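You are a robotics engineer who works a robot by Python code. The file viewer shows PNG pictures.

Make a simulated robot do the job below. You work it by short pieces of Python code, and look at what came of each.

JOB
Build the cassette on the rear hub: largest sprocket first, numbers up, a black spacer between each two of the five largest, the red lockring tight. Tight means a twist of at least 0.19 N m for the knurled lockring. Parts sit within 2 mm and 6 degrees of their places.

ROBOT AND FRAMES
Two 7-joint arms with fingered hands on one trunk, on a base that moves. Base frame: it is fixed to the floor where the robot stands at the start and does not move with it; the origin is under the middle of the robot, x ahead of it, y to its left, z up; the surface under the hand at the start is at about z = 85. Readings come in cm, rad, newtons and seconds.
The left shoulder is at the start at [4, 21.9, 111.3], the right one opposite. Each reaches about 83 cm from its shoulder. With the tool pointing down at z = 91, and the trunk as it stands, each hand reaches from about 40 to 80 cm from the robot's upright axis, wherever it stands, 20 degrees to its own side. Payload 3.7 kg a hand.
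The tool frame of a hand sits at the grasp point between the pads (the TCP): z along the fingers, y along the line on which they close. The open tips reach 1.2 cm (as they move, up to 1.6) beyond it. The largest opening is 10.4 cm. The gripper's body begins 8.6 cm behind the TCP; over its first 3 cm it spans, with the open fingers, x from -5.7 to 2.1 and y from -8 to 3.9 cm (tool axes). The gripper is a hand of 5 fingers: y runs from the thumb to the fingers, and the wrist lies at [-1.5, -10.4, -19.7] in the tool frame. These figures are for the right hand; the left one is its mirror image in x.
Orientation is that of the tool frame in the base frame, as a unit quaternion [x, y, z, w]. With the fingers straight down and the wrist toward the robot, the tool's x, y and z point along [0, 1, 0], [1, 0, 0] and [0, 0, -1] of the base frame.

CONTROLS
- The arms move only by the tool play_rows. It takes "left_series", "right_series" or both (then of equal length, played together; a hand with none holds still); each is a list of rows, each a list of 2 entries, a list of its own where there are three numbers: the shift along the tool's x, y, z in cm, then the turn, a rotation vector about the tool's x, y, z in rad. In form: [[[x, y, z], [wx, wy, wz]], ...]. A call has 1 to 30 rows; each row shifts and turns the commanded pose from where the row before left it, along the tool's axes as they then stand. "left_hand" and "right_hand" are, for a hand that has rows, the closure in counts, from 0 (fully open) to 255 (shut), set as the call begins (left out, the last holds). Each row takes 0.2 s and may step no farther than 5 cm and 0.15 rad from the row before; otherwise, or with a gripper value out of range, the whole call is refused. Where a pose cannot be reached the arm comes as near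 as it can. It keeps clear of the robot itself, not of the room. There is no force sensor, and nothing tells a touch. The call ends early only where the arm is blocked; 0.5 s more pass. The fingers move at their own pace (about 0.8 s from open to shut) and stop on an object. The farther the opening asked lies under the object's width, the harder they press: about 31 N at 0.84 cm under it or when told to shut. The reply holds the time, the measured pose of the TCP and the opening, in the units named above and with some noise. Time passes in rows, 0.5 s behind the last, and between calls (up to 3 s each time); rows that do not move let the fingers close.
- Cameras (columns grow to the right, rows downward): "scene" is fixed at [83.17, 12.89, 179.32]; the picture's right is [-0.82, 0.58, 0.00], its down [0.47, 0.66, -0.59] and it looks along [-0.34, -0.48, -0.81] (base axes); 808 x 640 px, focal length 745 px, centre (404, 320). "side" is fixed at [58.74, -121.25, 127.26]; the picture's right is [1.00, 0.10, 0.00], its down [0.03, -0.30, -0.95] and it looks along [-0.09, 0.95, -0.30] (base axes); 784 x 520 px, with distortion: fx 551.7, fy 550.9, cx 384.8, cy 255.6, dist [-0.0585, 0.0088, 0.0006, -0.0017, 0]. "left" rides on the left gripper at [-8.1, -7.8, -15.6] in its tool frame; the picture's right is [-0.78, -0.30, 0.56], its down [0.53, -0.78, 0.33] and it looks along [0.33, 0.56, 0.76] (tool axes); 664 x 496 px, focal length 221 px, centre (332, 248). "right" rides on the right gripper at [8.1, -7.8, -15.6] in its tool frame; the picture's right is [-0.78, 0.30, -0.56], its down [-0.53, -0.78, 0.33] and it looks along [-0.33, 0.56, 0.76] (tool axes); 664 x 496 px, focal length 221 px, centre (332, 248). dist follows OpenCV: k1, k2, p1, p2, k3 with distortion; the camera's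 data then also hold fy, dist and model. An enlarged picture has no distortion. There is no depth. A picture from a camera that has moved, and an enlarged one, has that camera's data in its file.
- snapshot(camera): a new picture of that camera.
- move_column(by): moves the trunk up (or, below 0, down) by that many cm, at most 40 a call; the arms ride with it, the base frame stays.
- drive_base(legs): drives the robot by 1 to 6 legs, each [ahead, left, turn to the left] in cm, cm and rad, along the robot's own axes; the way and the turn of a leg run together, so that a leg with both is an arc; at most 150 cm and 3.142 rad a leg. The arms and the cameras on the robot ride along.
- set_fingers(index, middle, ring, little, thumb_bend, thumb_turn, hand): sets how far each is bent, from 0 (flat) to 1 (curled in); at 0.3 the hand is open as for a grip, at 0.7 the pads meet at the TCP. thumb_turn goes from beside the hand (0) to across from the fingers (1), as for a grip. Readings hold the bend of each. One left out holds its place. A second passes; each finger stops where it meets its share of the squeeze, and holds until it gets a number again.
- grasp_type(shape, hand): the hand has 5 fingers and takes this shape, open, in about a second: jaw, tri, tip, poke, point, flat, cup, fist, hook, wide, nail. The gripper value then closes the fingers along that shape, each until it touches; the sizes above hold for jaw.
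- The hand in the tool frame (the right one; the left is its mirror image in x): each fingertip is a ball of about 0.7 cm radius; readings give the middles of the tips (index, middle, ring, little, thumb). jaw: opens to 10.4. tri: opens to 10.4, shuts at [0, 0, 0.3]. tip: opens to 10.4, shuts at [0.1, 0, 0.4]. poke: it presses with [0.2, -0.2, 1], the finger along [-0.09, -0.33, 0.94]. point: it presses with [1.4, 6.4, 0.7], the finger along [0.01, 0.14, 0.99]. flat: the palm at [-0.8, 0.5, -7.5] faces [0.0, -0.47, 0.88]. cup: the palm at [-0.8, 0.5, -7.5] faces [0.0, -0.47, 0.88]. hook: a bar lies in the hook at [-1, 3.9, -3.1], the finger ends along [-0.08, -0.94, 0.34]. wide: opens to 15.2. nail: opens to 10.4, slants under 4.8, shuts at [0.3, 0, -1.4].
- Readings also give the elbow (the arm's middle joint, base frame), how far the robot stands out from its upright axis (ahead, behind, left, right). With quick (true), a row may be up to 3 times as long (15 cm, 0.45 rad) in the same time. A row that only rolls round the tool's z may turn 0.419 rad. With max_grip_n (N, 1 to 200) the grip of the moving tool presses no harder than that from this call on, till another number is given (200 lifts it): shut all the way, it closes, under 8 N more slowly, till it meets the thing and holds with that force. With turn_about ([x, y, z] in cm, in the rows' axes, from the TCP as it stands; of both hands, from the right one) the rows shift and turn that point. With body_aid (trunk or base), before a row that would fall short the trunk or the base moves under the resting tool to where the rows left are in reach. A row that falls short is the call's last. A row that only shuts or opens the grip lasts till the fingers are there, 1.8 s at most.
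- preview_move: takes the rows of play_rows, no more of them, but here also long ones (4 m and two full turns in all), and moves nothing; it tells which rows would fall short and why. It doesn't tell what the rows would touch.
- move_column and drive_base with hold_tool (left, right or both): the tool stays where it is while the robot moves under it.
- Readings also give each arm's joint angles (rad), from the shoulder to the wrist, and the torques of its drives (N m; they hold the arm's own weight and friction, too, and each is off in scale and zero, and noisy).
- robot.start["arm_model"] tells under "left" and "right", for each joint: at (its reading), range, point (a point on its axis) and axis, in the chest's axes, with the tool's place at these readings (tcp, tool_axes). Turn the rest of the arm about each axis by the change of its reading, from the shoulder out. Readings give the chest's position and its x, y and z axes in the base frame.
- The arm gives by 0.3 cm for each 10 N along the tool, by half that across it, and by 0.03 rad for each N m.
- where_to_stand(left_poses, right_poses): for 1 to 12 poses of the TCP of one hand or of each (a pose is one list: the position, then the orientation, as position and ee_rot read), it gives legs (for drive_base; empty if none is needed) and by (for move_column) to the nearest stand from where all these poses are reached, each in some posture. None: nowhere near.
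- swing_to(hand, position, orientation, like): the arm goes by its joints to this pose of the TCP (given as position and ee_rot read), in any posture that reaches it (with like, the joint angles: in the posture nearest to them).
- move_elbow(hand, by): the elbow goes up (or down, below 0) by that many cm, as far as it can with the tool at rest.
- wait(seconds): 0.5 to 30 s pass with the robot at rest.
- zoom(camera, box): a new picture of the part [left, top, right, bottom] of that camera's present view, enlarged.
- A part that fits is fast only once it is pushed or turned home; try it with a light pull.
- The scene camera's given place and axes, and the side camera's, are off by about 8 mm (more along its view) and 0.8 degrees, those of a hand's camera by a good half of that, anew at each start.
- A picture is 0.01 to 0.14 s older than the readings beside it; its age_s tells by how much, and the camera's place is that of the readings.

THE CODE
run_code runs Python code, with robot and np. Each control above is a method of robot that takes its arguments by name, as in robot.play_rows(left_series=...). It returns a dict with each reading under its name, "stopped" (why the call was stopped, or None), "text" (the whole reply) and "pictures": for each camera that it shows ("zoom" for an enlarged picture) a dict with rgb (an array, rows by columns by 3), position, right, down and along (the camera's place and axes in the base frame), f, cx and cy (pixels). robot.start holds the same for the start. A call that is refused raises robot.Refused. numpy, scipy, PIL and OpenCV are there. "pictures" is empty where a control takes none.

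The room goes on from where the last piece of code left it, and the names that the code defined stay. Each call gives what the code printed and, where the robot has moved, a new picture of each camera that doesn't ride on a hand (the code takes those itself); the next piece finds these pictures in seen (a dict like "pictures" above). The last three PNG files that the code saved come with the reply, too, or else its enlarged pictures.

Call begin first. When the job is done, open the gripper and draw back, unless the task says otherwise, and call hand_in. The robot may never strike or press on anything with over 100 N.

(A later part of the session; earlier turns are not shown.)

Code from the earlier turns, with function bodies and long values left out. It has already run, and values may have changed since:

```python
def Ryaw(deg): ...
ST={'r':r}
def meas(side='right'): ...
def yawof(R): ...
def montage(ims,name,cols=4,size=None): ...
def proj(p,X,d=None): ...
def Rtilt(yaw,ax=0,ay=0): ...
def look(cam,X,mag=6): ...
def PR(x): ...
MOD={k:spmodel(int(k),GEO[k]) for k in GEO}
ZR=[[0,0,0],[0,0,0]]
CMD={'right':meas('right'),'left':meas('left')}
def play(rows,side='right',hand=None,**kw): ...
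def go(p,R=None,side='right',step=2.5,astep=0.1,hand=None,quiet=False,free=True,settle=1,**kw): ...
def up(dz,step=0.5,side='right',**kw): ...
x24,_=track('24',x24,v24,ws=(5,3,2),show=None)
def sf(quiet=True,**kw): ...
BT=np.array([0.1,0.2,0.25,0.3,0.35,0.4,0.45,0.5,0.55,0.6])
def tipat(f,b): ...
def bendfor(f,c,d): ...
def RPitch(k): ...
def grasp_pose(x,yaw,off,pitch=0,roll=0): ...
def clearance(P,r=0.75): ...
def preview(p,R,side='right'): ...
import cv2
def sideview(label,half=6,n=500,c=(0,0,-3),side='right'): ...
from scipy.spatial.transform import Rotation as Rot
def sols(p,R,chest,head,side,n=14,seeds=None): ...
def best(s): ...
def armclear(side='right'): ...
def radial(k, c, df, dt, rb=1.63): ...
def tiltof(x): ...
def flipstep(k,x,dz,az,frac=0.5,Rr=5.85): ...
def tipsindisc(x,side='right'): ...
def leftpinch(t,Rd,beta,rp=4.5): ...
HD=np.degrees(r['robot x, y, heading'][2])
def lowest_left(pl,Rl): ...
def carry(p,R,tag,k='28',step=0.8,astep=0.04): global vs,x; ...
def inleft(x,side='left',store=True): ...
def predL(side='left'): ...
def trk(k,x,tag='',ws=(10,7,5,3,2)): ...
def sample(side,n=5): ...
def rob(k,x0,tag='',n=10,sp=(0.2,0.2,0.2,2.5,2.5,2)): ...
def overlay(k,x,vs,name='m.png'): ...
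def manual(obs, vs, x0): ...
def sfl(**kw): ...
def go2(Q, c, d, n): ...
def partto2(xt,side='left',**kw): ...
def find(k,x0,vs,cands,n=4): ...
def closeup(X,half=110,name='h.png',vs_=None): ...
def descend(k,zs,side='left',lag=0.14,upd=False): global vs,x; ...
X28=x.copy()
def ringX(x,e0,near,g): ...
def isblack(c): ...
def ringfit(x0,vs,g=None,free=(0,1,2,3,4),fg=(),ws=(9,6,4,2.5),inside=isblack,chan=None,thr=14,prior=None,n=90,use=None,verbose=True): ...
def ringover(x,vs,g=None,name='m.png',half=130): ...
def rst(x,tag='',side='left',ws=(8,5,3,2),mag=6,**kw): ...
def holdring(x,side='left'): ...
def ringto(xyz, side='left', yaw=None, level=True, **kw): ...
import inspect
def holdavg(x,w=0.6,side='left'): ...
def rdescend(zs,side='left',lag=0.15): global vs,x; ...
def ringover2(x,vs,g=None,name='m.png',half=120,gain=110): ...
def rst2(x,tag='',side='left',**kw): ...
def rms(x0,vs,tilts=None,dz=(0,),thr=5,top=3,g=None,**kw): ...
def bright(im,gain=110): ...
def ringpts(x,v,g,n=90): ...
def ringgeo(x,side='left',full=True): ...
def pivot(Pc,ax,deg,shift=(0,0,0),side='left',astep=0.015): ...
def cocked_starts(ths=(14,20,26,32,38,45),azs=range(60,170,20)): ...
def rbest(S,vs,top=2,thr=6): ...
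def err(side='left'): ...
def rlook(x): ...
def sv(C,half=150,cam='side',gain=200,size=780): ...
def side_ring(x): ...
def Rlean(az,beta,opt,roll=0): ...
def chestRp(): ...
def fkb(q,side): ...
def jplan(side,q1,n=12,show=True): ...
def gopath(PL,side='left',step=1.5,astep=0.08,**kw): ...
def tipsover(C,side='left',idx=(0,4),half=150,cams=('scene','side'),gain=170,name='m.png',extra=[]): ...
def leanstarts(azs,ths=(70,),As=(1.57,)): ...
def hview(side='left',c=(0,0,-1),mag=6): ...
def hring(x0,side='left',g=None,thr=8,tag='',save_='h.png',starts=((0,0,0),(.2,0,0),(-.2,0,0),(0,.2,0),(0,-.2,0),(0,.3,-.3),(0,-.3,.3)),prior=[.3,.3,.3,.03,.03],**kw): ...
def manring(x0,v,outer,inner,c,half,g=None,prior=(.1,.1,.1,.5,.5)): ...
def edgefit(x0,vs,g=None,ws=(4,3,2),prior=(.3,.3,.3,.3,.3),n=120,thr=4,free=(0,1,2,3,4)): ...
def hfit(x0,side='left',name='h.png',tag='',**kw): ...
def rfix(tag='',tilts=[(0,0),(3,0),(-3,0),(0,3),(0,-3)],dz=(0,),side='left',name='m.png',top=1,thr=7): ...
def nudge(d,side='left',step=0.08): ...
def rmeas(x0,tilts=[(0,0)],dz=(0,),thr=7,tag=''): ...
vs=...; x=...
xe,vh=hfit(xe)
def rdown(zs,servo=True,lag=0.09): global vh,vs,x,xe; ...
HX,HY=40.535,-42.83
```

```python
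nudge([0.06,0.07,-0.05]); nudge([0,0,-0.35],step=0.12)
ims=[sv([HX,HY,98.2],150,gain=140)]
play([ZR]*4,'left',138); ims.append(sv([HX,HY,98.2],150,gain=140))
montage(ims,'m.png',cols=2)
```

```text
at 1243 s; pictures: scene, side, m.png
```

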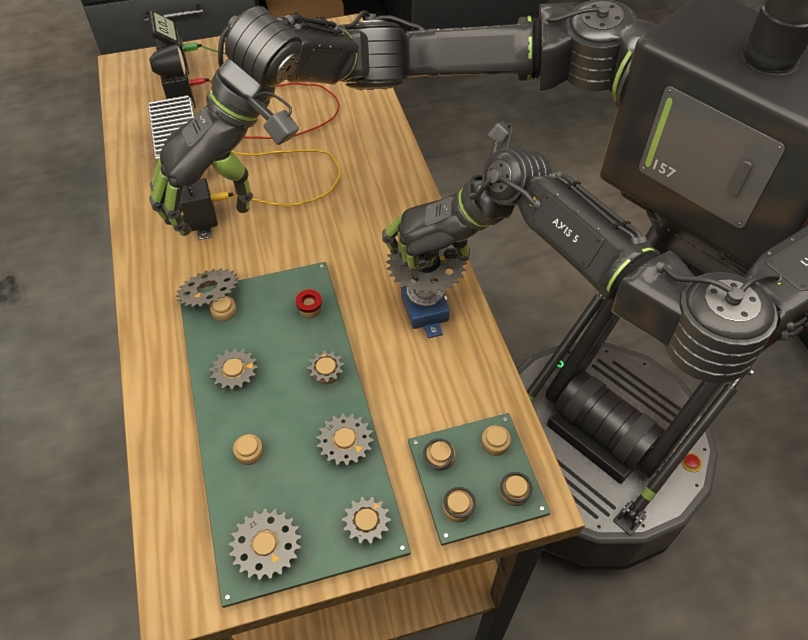

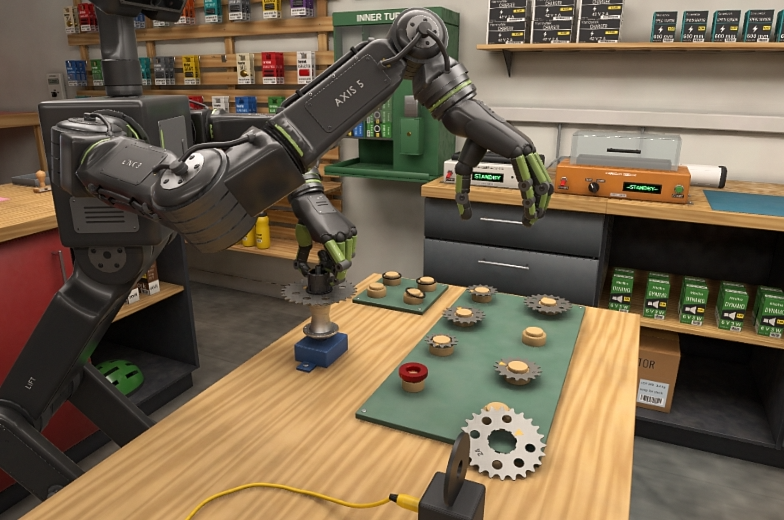

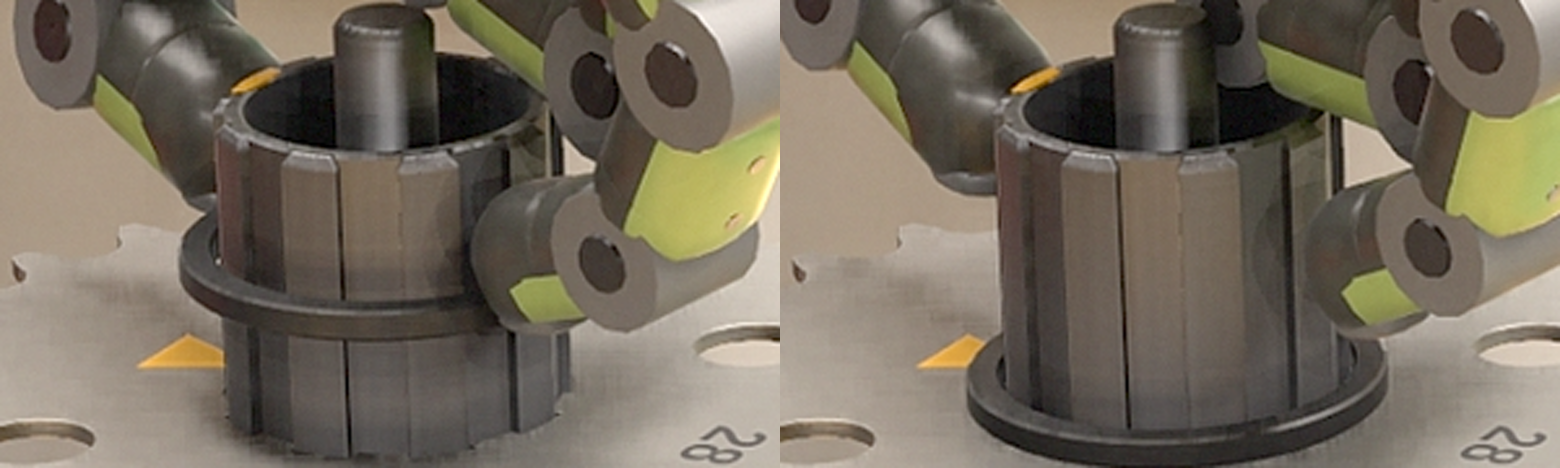

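```python
up(4.5,step=0.5,side='left',quiet=True)
go(np.array([45,-15,108]),Ryaw(-10),side='left',step=2.5,quiet=True)
x,vs=rst(np.array([HX,HY,96.76,0,0,0]),'sp1 seat'); ringover(x,vs,half=150)
X28n,_=rob(28,X28,'28'); 
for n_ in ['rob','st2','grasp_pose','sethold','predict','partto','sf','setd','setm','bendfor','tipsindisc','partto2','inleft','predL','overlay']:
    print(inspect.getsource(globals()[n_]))
```

```text
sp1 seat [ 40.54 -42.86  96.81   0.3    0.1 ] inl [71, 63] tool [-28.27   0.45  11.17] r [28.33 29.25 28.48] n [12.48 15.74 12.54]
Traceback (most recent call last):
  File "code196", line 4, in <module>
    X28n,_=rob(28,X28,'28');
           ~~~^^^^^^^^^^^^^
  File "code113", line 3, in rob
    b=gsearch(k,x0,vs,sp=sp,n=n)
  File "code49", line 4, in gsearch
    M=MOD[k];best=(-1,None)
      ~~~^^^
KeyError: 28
at 1249 s; pictures: scene, side, m.png
```

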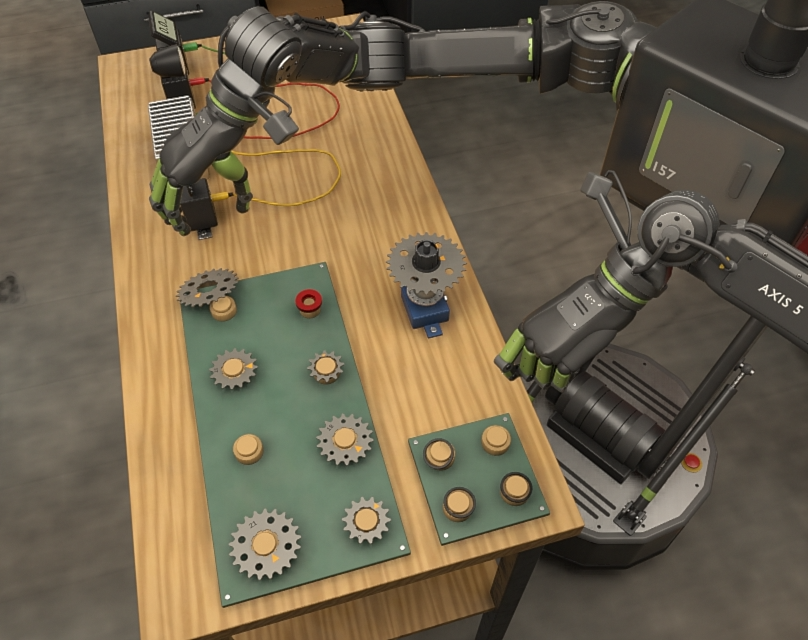

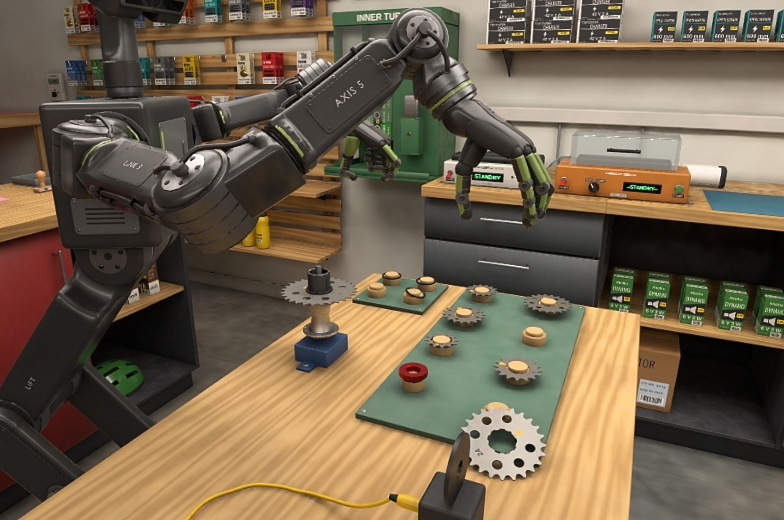

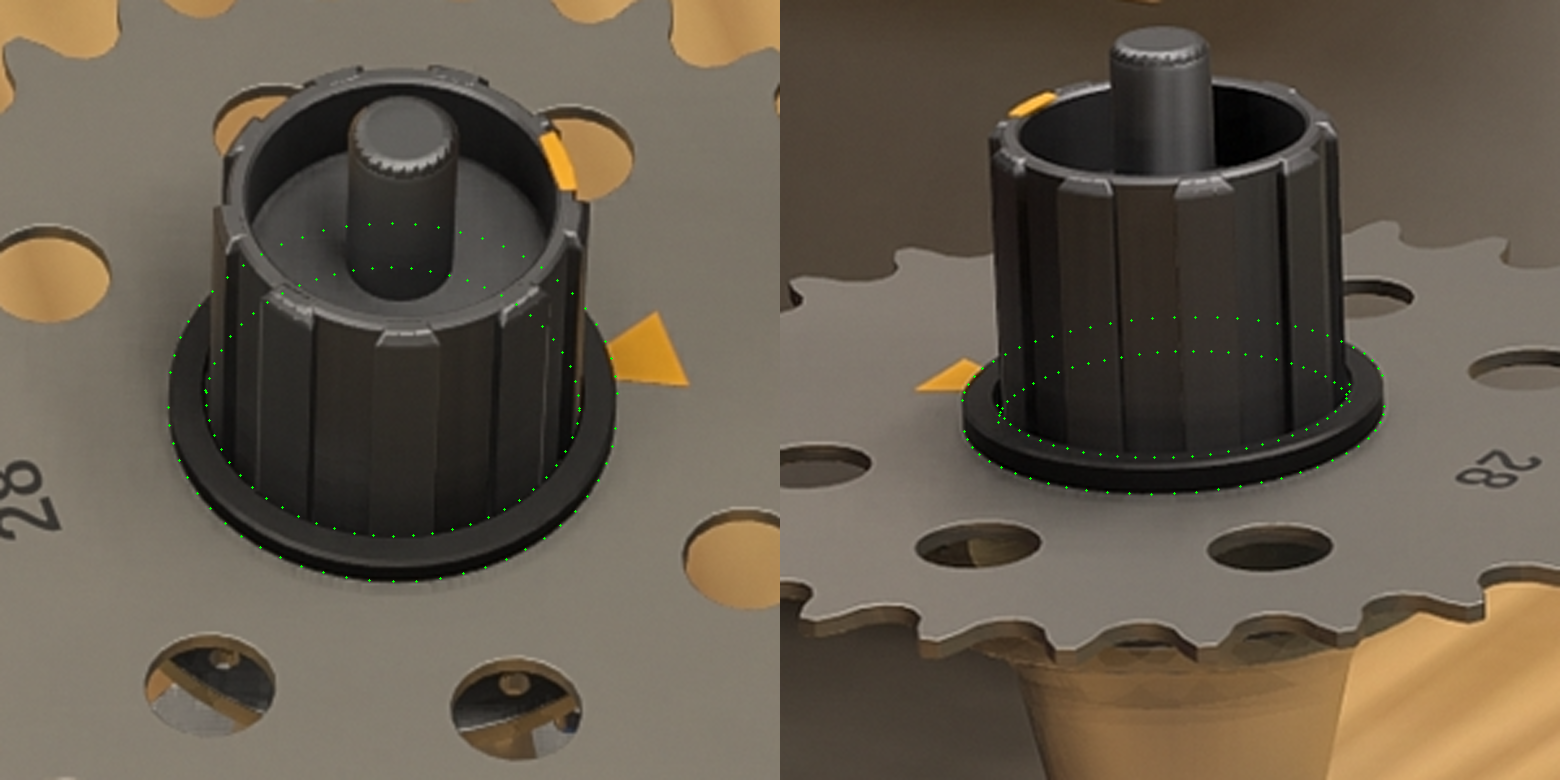

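```python
X28n,_=rob('28',X28,'28',n=3)
x24,vs=rob('24',np.array(x24),'24',n=5); overlay('24',x24,vs)
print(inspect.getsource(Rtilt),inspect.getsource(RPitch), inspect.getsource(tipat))
CH=np.array(ST['r']['chest position']); print(CH,HD,ST['r']['right_joint angles'])
OFF=np.array([-0.75,-0.1,0.1])
for yw in (-20,-10,0,10,20):
    p,R=grasp_pose(x24,yw,OFF); print('24',yw,[ (dz,best(sols(p,R,CH+[0,0,dz],HD,'right',n=5))) for dz in (0,-8)])
for yw in (0,30,60,80,100,115,130,145,160):
    R=Ryaw(yw); s=sols(np.array([HX,HY,100])-R@OFF,R,CH,HD,'right',n=8); print('hub',yw,best(s),np.round(s[0][1],2) if s else '',np.round(s[0][2]) if s else '')
```

```text
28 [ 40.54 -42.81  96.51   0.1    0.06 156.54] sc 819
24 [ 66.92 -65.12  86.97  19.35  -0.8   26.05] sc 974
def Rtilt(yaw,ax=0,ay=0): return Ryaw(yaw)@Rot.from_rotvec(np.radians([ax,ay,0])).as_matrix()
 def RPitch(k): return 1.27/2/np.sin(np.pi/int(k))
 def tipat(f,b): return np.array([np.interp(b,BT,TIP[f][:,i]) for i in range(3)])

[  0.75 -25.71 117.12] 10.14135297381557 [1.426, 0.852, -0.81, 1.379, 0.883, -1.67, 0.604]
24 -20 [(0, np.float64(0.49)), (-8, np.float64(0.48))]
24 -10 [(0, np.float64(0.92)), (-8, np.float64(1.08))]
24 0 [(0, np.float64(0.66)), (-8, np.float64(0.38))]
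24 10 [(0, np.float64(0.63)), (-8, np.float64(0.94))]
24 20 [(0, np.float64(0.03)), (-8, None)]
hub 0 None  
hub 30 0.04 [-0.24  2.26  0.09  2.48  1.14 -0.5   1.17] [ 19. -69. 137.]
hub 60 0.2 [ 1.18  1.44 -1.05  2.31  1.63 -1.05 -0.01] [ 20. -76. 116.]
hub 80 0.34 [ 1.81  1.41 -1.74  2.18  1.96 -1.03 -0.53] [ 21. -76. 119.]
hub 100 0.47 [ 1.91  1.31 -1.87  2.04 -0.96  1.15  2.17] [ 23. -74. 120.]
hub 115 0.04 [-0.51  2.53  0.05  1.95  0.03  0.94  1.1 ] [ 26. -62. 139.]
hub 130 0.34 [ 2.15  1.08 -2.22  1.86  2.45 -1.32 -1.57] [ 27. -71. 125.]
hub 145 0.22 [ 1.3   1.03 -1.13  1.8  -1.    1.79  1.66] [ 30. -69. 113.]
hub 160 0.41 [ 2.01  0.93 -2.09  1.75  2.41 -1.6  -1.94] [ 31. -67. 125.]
at 1249 s; pictures: m.png
```

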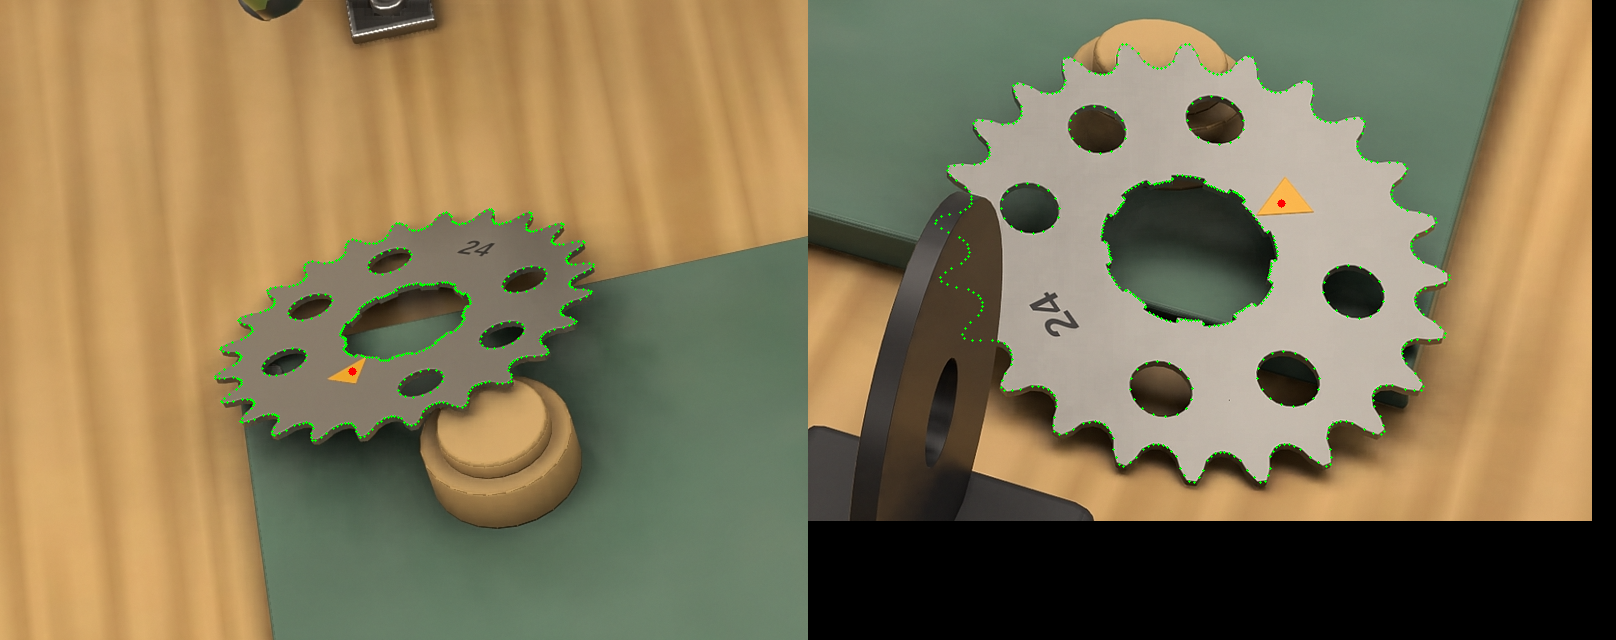

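```python
print(CMD['right'][0],yawof(CMD['right'][1]),ST['r']['right_bend'],BT)
go(np.array([64,-58,104]),Ryaw(5),side='right',step=2)
play([ZR]*2,'right',60,max_grip_n=200)
ims=[]
for b in (0.30,0.34):
    sf(index=b,middle=b-0.01,ring=b+0.015,little=0.1,thumb_bend=b)
    ims.append(sideview('b %.2f'%b,half=8,n=760,c=(0,0,-3),side='right'))
montage([bright(i,170) for i in ims],'m.png',cols=2)
```

```text
[ 65.988 -54.003 111.997] -10.068224862829068 [0.47, 0.47, 0.47, 0.46, 0.47, 1.0] [0.1  0.2  0.25 0.3  0.35 0.4  0.45 0.5  0.55 0.6 ]
go right [ 64. -58. 104.] yaw 5.0 err [ 0.    0.06 -0.03] [ 0.15  0.33 -0.06] q [ 1.16  1.05 -0.73  1.47  1.08 -1.41  0.33]
b 0.30 [[0.58, 5.82, 0.26], [-1.13, 6.14, 0.45], [-2.85, 5.88, 0.13], [-4.88, 6.51, -2.55], [-0.21, -5.81, 0.23]] [0.31, 0.28, 0.31, 0.18, 0.3, 0.98] 10.27
b 0.34 [[0.55, 5.46, 0.43], [-1.1, 5.7, 0.41], [-2.81, 5.24, 0.11], [-5.0, 7.05, -2.94], [-0.04, -5.39, 0.26]] [0.34, 0.33, 0.35, 0.1, 0.36, 0.98] 9.3
at 1253 s; pictures: scene, side, m.png
```

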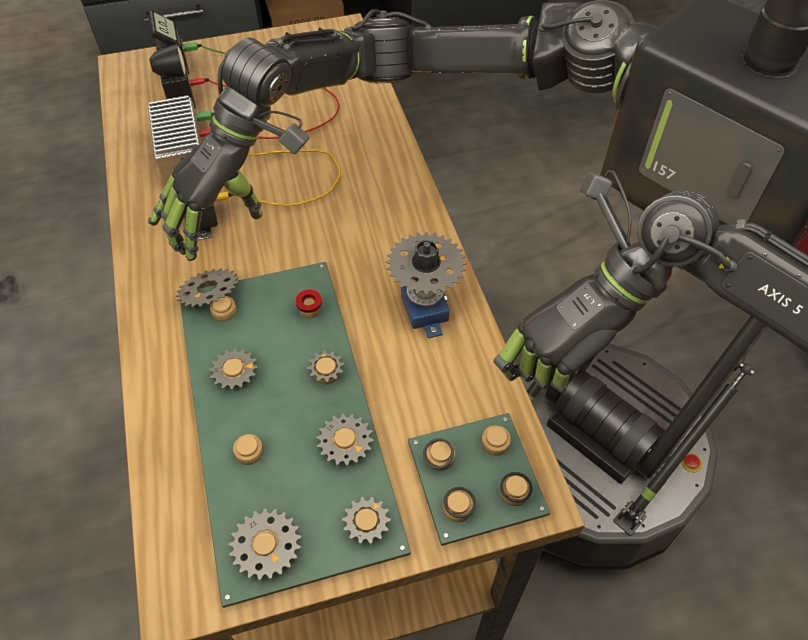

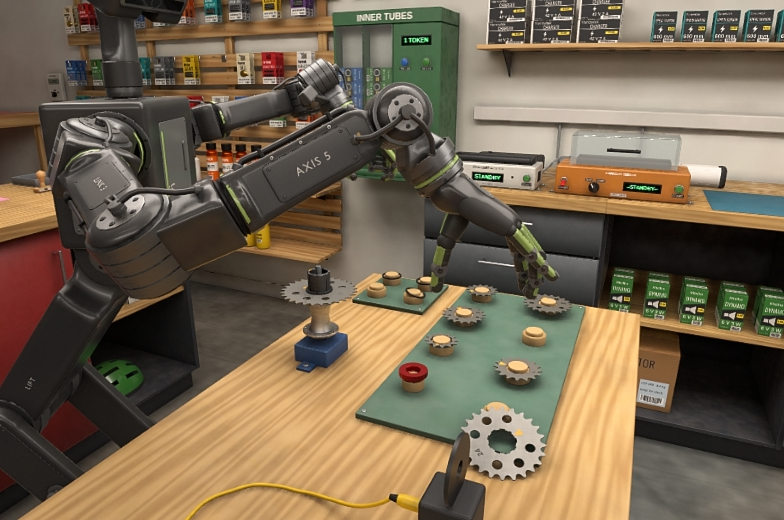

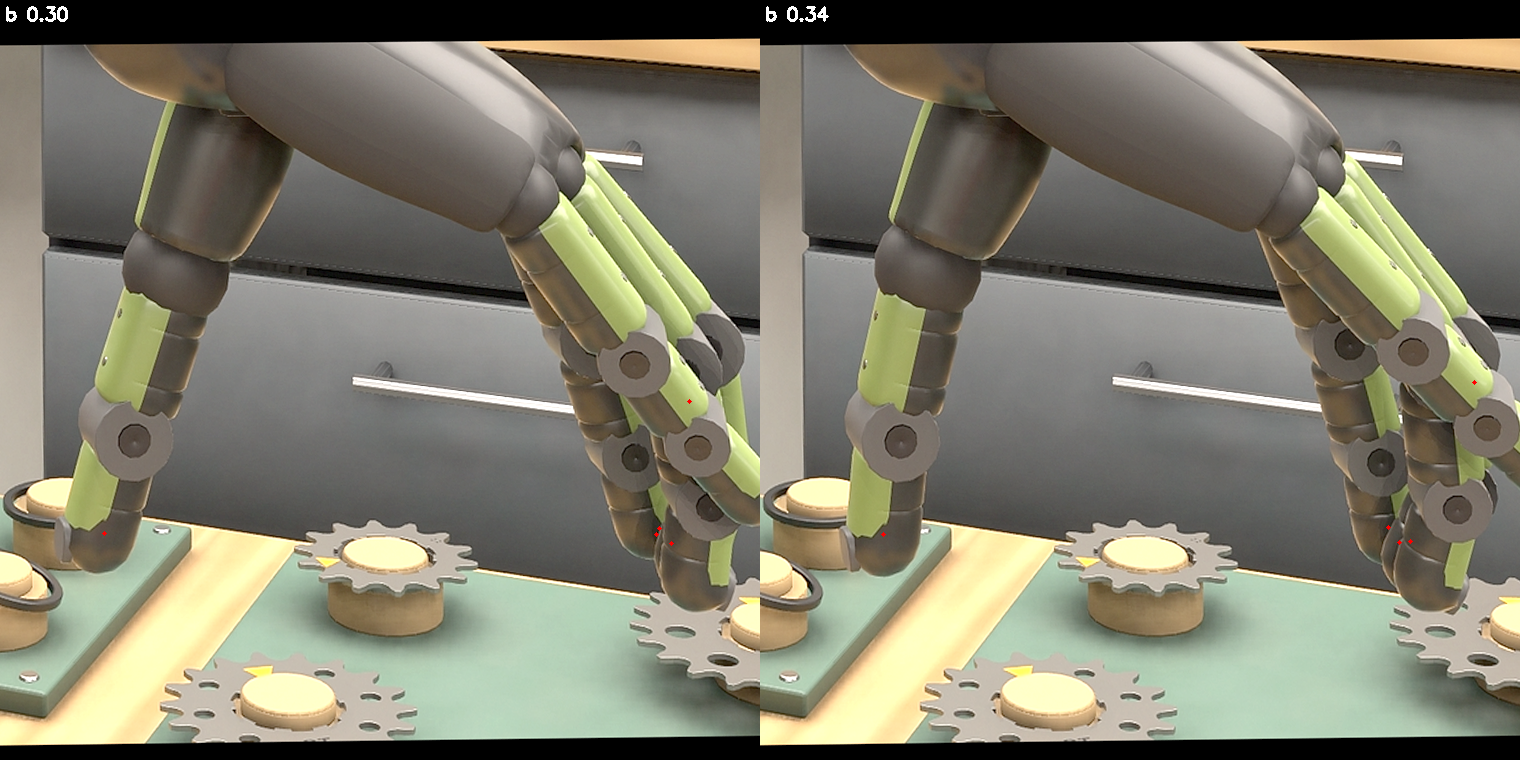

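```python
P=np.array(MOD['24'][0]); rr=np.hypot(P[:,0],P[:,1]); rim=P[(rr>4.3)]; print(len(P),len(rim),rr.max(),np.unique(P[:,2].round(2)))
def rho(k,phi,rb=0.7):
    P=np.array(MOD[k][0]); r=np.hypot(P[:,0],P[:,1]); Q=P[r>RPitch(k)-0.5][:,:2]; N=int(k)
    Q=np.concatenate([Q@Rot.from_euler('z',360*i/N,degrees=True).as_matrix()[:2,:2] for i in range(2)])
    e=np.array([np.cos(np.radians(phi)),np.sin(np.radians(phi))]); al=Q@e; la=Q@[-e[1],e[0]]; m=(abs(la)<rb)&(al>0)
    return (al[m]+np.sqrt(rb*rb-la[m]**2)).max()
print([(a,round(rho('24',a),2)) for a in np.arange(0,16,1.5)])
for k in ('21','18','16','14','12'):
    pit=360/int(k); print(k,round(RPitch(k),2),[round(rho(k,a),2) for a in np.linspace(0,pit,7)])
```

```text
576 336 5.128774549183206 [0.]
[(np.float64(0.0), np.float64(5.83)), (np.float64(1.5), np.float64(5.82)), (np.float64(3.0), np.float64(5.79)), (np.float64(4.5), np.float64(5.72)), (np.float64(6.0), np.float64(5.6)), (np.float64(7.5), np.float64(5.46)), (np.float64(9.0), np.float64(5.6)), (np.float64(10.5), np.float64(5.72)), (np.float64(12.0), np.float64(5.79)), (np.float64(13.5), np.float64(5.82)), (np.float64(15.0), np.float64(5.83))]
21 4.26 [np.float64(5.2), np.float64(5.18), np.float64(5.06), np.float64(4.86), np.float64(5.06), np.float64(5.18), np.float64(5.2)]
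18 3.66 [np.float64(4.6), np.float64(4.57), np.float64(4.45), np.float64(4.25), np.float64(4.45), np.float64(4.57), np.float64(4.6)]
16 3.25 [np.float64(4.2), np.float64(4.17), np.float64(4.04), np.float64(3.84), np.float64(4.04), np.float64(4.17), np.float64(4.2)]
14 2.85 [np.float64(3.8), np.float64(3.77), np.float64(3.64), np.float64(3.42), np.float64(3.64), np.float64(3.77), np.float64(3.8)]
12 2.45 [np.float64(3.4), np.float64(3.37), np.float64(3.23), np.float64(3.01), np.float64(3.23), np.float64(3.37), np.float64(3.4)]
at 1253 s; pictures: none, as the robot has not moved
```

```python
OFF=np.array([-0.54,-0.1,-0.3]); PSI=9.05
pg,Rg=grasp_pose(x24,PSI,OFF)
for f,d in (('index',5.65),('ring',5.65),('thumb',5.58)):
    for dd in (0.6,0):
        b=bendfor(f,OFF,d+dd); W=pg+Rg@tipat(f,b); print(f,round(b,3),np.round(W,2),'clear',round(clearance(W),2))
for f,b in (('middle',0.2),): W=pg+Rg@tipat(f,b); print(f,np.round(W,2),round(clearance(W),2))
W=pg+Rg@np.array([-5.0,7.05,-2.94]); print('little',W,clearance(W))
def follow(PLs,q,CHx,HDx,side='right',show=True):
    out=[]
    for p,R in PLs:
        s=sols(p,R,CHx,HDx,side,n=0,seeds=[q])
        if not s: print('fail',np.round(p)); return None
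        q=s[0][1]; out.append(s[0][0])
        if show: print(np.round(p,1),round(s[0][0],2),np.round(q,2),np.round(s[0][2]))
    return out
def interp(a,b,n):
    rv=Rot.from_matrix(b[1]@a[1].T).as_rotvec(); return [(a[0]+s*(b[0]-a[0]),Rot.from_rotvec(rv*s).as_matrix()@a[1]) for s in np.linspace(0,1,n+1)[1:]]
A=(pg,Rg); B=(np.array([64,-60,94.]),Ryaw(9)); Cc=(np.array([52,-52,103.]),Ryaw(80)); D=(np.array([HX,HY,103])-Ryaw(139)@OFF,Ryaw(139)); E=(D[0]-[0,0,5.5],D[1])
follow([A]+interp(A,B,2)+interp(B,Cc,5)+interp(Cc,D,5)+[E],np.array(ST['r']['right_joint angles']),CH,HD)
```

```text
index 0.288 [ 72.81 -62.96  87.26] clear 0.53
index 0.341 [ 72.2  -63.03  87.07] clear 0.29
ring 0.316 [ 73.05 -66.19  86.35] clear 0.55
ring 0.365 [ 72.42 -66.27  86.31] clear 0.36
thumb 0.259 [ 60.76 -65.35  86.48] clear 0.68
thumb 0.323 [ 61.36 -65.23  86.29] clear 0.49
middle [ 74.63 -64.38  86.92] 1.12
little [ 74.653 -69.111  88.48 ] 2.6803922854463167
[ 66.9 -64.5  86.9] 0.84 [ 0.83  0.97 -0.61  0.87  1.62 -0.96 -0.34] [ 28. -69. 106.]
[ 65.5 -62.3  90.4] 1.05 [ 0.86  1.09 -0.72  1.21  1.38 -0.96  0.  ] [ 26. -71. 108.]
[ 64. -60.  94.] 0.91 [ 0.95  1.13 -0.81  1.43  1.15 -1.09  0.23] [ 26. -72. 110.]
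[ 61.6 -58.4  95.8] 0.9 [ 0.95  1.18 -0.78  1.49  1.35 -1.11 -0.03] [ 25. -73. 111.]
[ 59.2 -56.8  97.6] 0.84 [ 0.96  1.21 -0.75  1.52  1.53 -1.17 -0.29] [ 24. -73. 111.]
[ 56.8 -55.2  99.4] 0.73 [ 0.98  1.21 -0.73  1.53  1.67 -1.28 -0.52] [ 25. -73. 112.]
[ 54.4 -53.6 101.2] 0.6 [ 1.02  1.19 -0.71  1.54  1.78 -1.41 -0.71] [ 25. -73. 112.]
[ 52. -52. 103.] 0.45 [ 1.07  1.16 -0.7   1.54  1.87 -1.56 -0.86] [ 26. -72. 112.]
[ 49.6 -50.2 102.9] 0.37 [ 1.07  1.14 -0.7   1.59  1.93 -1.63 -0.97] [ 27. -72. 112.]
[ 47.2 -48.5 102.9] 0.29 [ 1.07  1.1  -0.71  1.63  1.98 -1.71 -1.06] [ 27. -71. 111.]
[ 44.9 -46.7 102.8] 0.22 [ 1.08  1.06 -0.72  1.69  2.02 -1.79 -1.14] [ 28. -70. 111.]
[ 42.5 -44.9 102.8] 0.15 [ 1.09  1.01 -0.74  1.74  2.05 -1.86 -1.21] [ 29. -69. 110.]
[ 40.1 -43.2 102.7] 0.09 [ 1.1   0.95 -0.76  1.8   2.08 -1.92 -1.27] [ 31. -68. 110.]
[ 40.1 -43.2  97.2] 0.17 [ 0.98  0.97 -0.79  1.82  1.99 -1.84 -1.37] [ 29. -69. 108.]
at 1253 s; pictures: none, as the robot has not moved
```

```python
go(np.array([52,-52,105.]),Ryaw(80),side='right',step=2,astep=0.12)
go(D[0]+[0,0,1.5],Ryaw(139),side='right',step=2,astep=0.1)
print(ST['r']['right_elbow'],ST['r']['chest position'],armclear())
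print(preview(E[0],E[1]))
```

```text
go right [ 52. -52. 105.] yaw 80.0 err [-0.17 -0.1   0.03] [ 0.22 -0.13  0.13] q [ 1.08  1.11 -0.61  1.54  1.83 -1.65 -0.82]
go right [ 40.105 -43.172 104.2  ] yaw 139.0 err [-0.01  0.    0.07] [-0.1  -0.05  0.03] q [ 1.22  0.98 -0.88  1.8   2.14 -1.88 -1.27]
[30.5, -68.74, 112.19] [0.8, -25.65, 117.54] ([28.6, 23.5], [30.5, -68.74, 112.19])
every row is in reach
right fingertips at the last pose, as now bent (base frame): [[35.6, -40.2, 96.8], [36.6, -38.7, 96.8], [37.9, -37.7, 97.1], [38.1, -34.9, 100.1], [44.2, -46.7, 96.9]]
at 1259 s; pictures: scene, side
```

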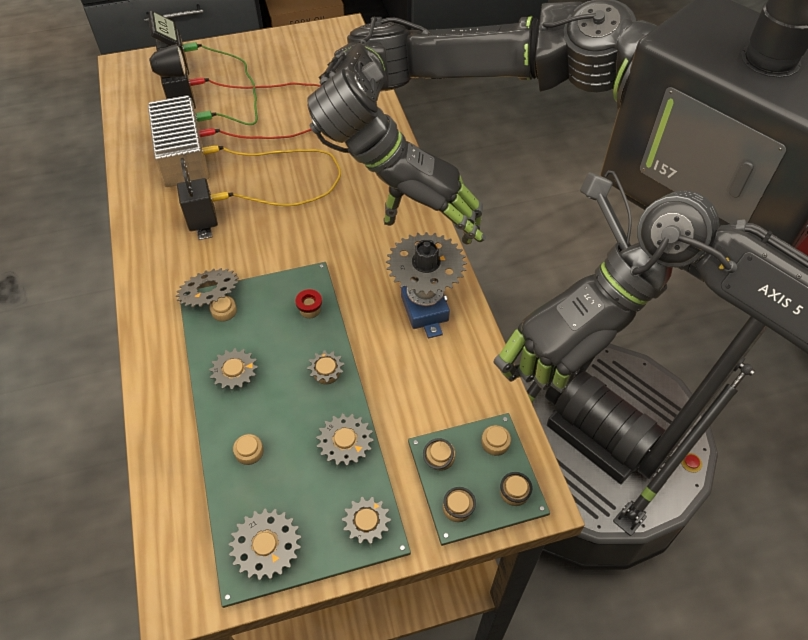

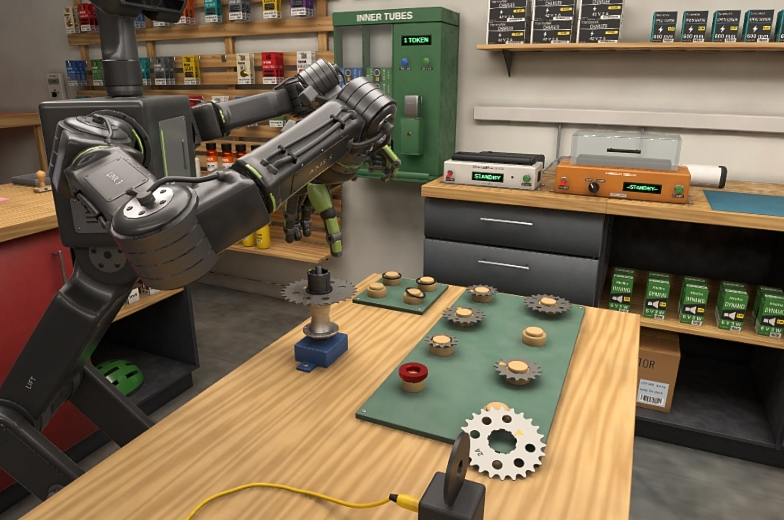

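```python
go(np.array([52,-52,105.]),Ryaw(80),side='right',step=2,astep=0.12,quiet=True)
go(np.array([64,-60,98.]),Ryaw(9),side='right',step=2,astep=0.12,quiet=True)
sf(index=0.285,middle=0.2,ring=0.31,little=0.08,thumb_bend=0.255,quiet=False)
go(pg-5*Rg[:,2],Rg,side='right',step=1.2,astep=0.08)
go(pg-1.8*Rg[:,2],Rg,side='right',step=0.7)
def tipsover2(k,x,side='right',idx=(0,2,4),name='m.png',mag=5,hand=True):
    p,R=meas(side); T=p+np.array(ST['r'][side+'_fingertips'])[list(idx)]@R.T; ims=[]; t,Rd=PR(x); D=(T-t)@Rd
    print('   tips r',np.round(np.hypot(D[:,0],D[:,1]),2),'gap off deg',np.round((np.degrees(np.arctan2(D[:,1],D[:,0])))%(360/int(k))-180/int(k),1),'n',np.round(D[:,2]+0.09,2))
    for cam in ('scene','side')+((side,) if hand else ()):
        v=look(cam,x[:3],mag if cam!=side else 2.6); S=780/v['rgb'].shape[1]; im=cv2.resize(bright(v['rgb'],210),None,fx=S,fy=S,interpolation=cv2.INTER_CUBIC)
        for t_ in T:
            u=(proj(v,t_)[0]+0.5)*S-0.5; rr=np.linalg.norm(proj(v,t_+0.7*np.array(v['right']))[0]-proj(v,t_)[0])*S
            cv2.circle(im,(int(u[0]),int(u[1])),int(rr),(255,0,0),1)
        ims.append(im)
    montage(ims,name,cols=2)
tipsover2('24',x24)
```

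```text
sf {'index': 0.285, 'middle': 0.2, 'ring': 0.31, 'little': 0.08, 'thumb_bend': 0.255} 11.07 [[0.59, 6.18, 0.2], [-1.18, 7.67, 0.17], [-2.8, 5.84, -0.01], [-5.06, 7.17, -3.14], [-0.28, -6.42, 0.0]] [0.28, 0.2, 0.31, 0.06, 0.23, 0.99] None
go right [ 66.867 -66.162  91.586] yaw 8.4 err [-0.08 -0.17  0.22] [-0.24 -0.24  0.12] q [ 1.03  1.09 -0.88  0.91  1.78 -0.96 -0.31]
go right [ 66.912 -65.102  88.567] yaw 8.4 err [0.2  0.08 0.03] [ 0.07  0.   -0.16] q [ 0.98  1.05 -0.88  0.89  1.78 -0.91 -0.31]
   tips r [6.6  6.53 5.95] gap off deg [0.7 0.6 2.7] n [1.4  1.61 1.58]
at 1269 s; pictures: scene, side, m.png
```

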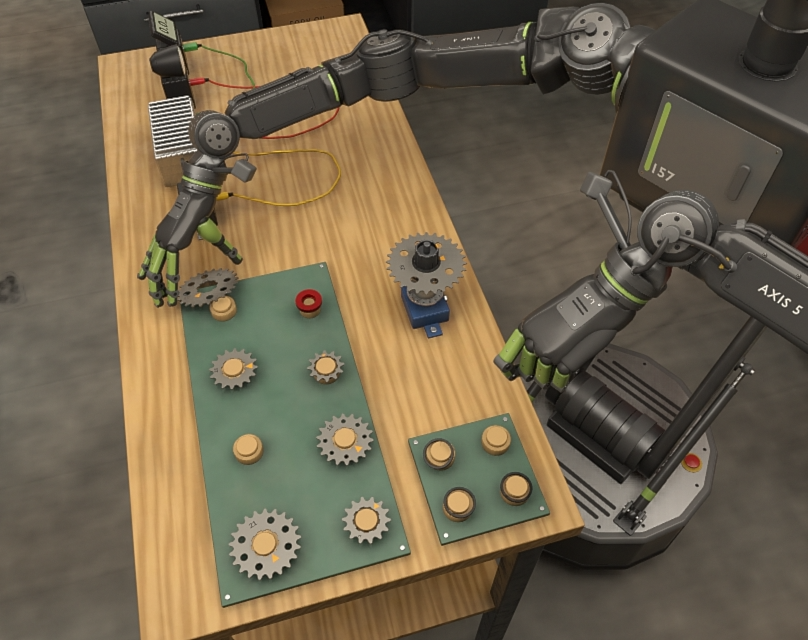

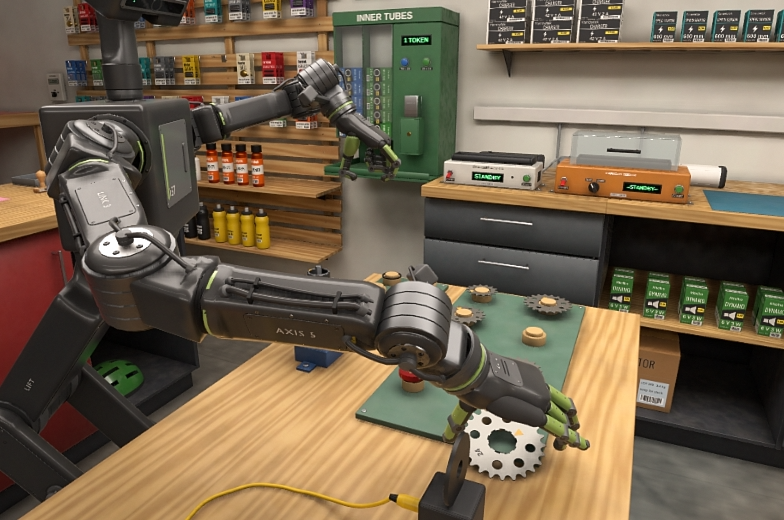

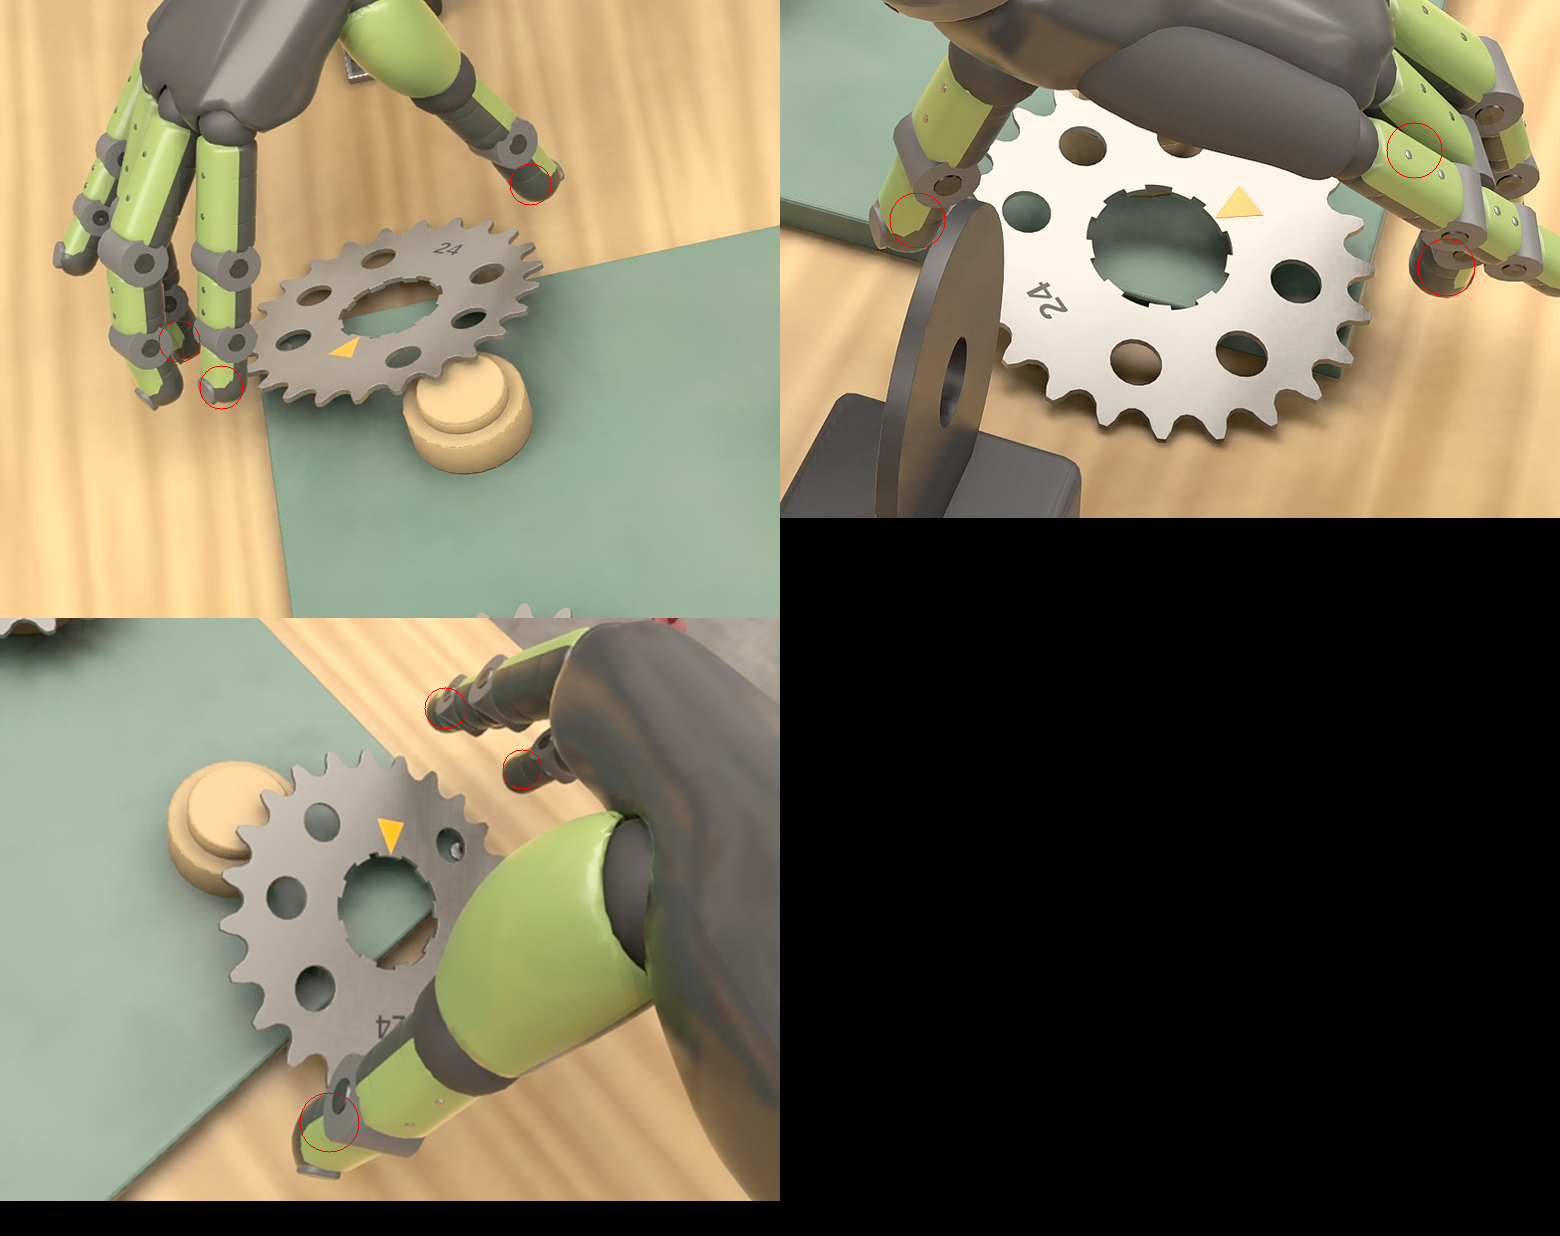

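```python
go(pg-0.9*Rg[:,2]-0.1*Rg[:,1],Rg,side='right',step=0.3)
go(pg-0.1*Rg[:,1]-0.05*Rg[:,2],Rg,side='right',step=0.25)
x24,vs=rob('24',x24,'24',n=2)
tipsover2('24',x24,mag=6)
```

```text
go right [ 66.825 -64.819  87.711] yaw 8.4 err [-0.05  0.14 -0.07] [ 0.07  0.   -0.16] q [ 0.96  1.05 -0.88  0.9   1.78 -0.89 -0.32]
go right [ 66.837 -64.537  86.909] yaw 8.4 err [ 0.05 -0.1   0.02] [ 0.07  0.   -0.16] q [ 0.94  1.04 -0.87  0.9   1.78 -0.87 -0.32]
24 [ 66.92 -65.12  86.97  19.3   -0.79  26.05] sc 729
   tips r [6.3  6.33 6.21] gap off deg [-0.2 -1.5  4.2] n [-0.29 -0.09 -0.11]
at 1272 s; pictures: scene, side, m.png
```

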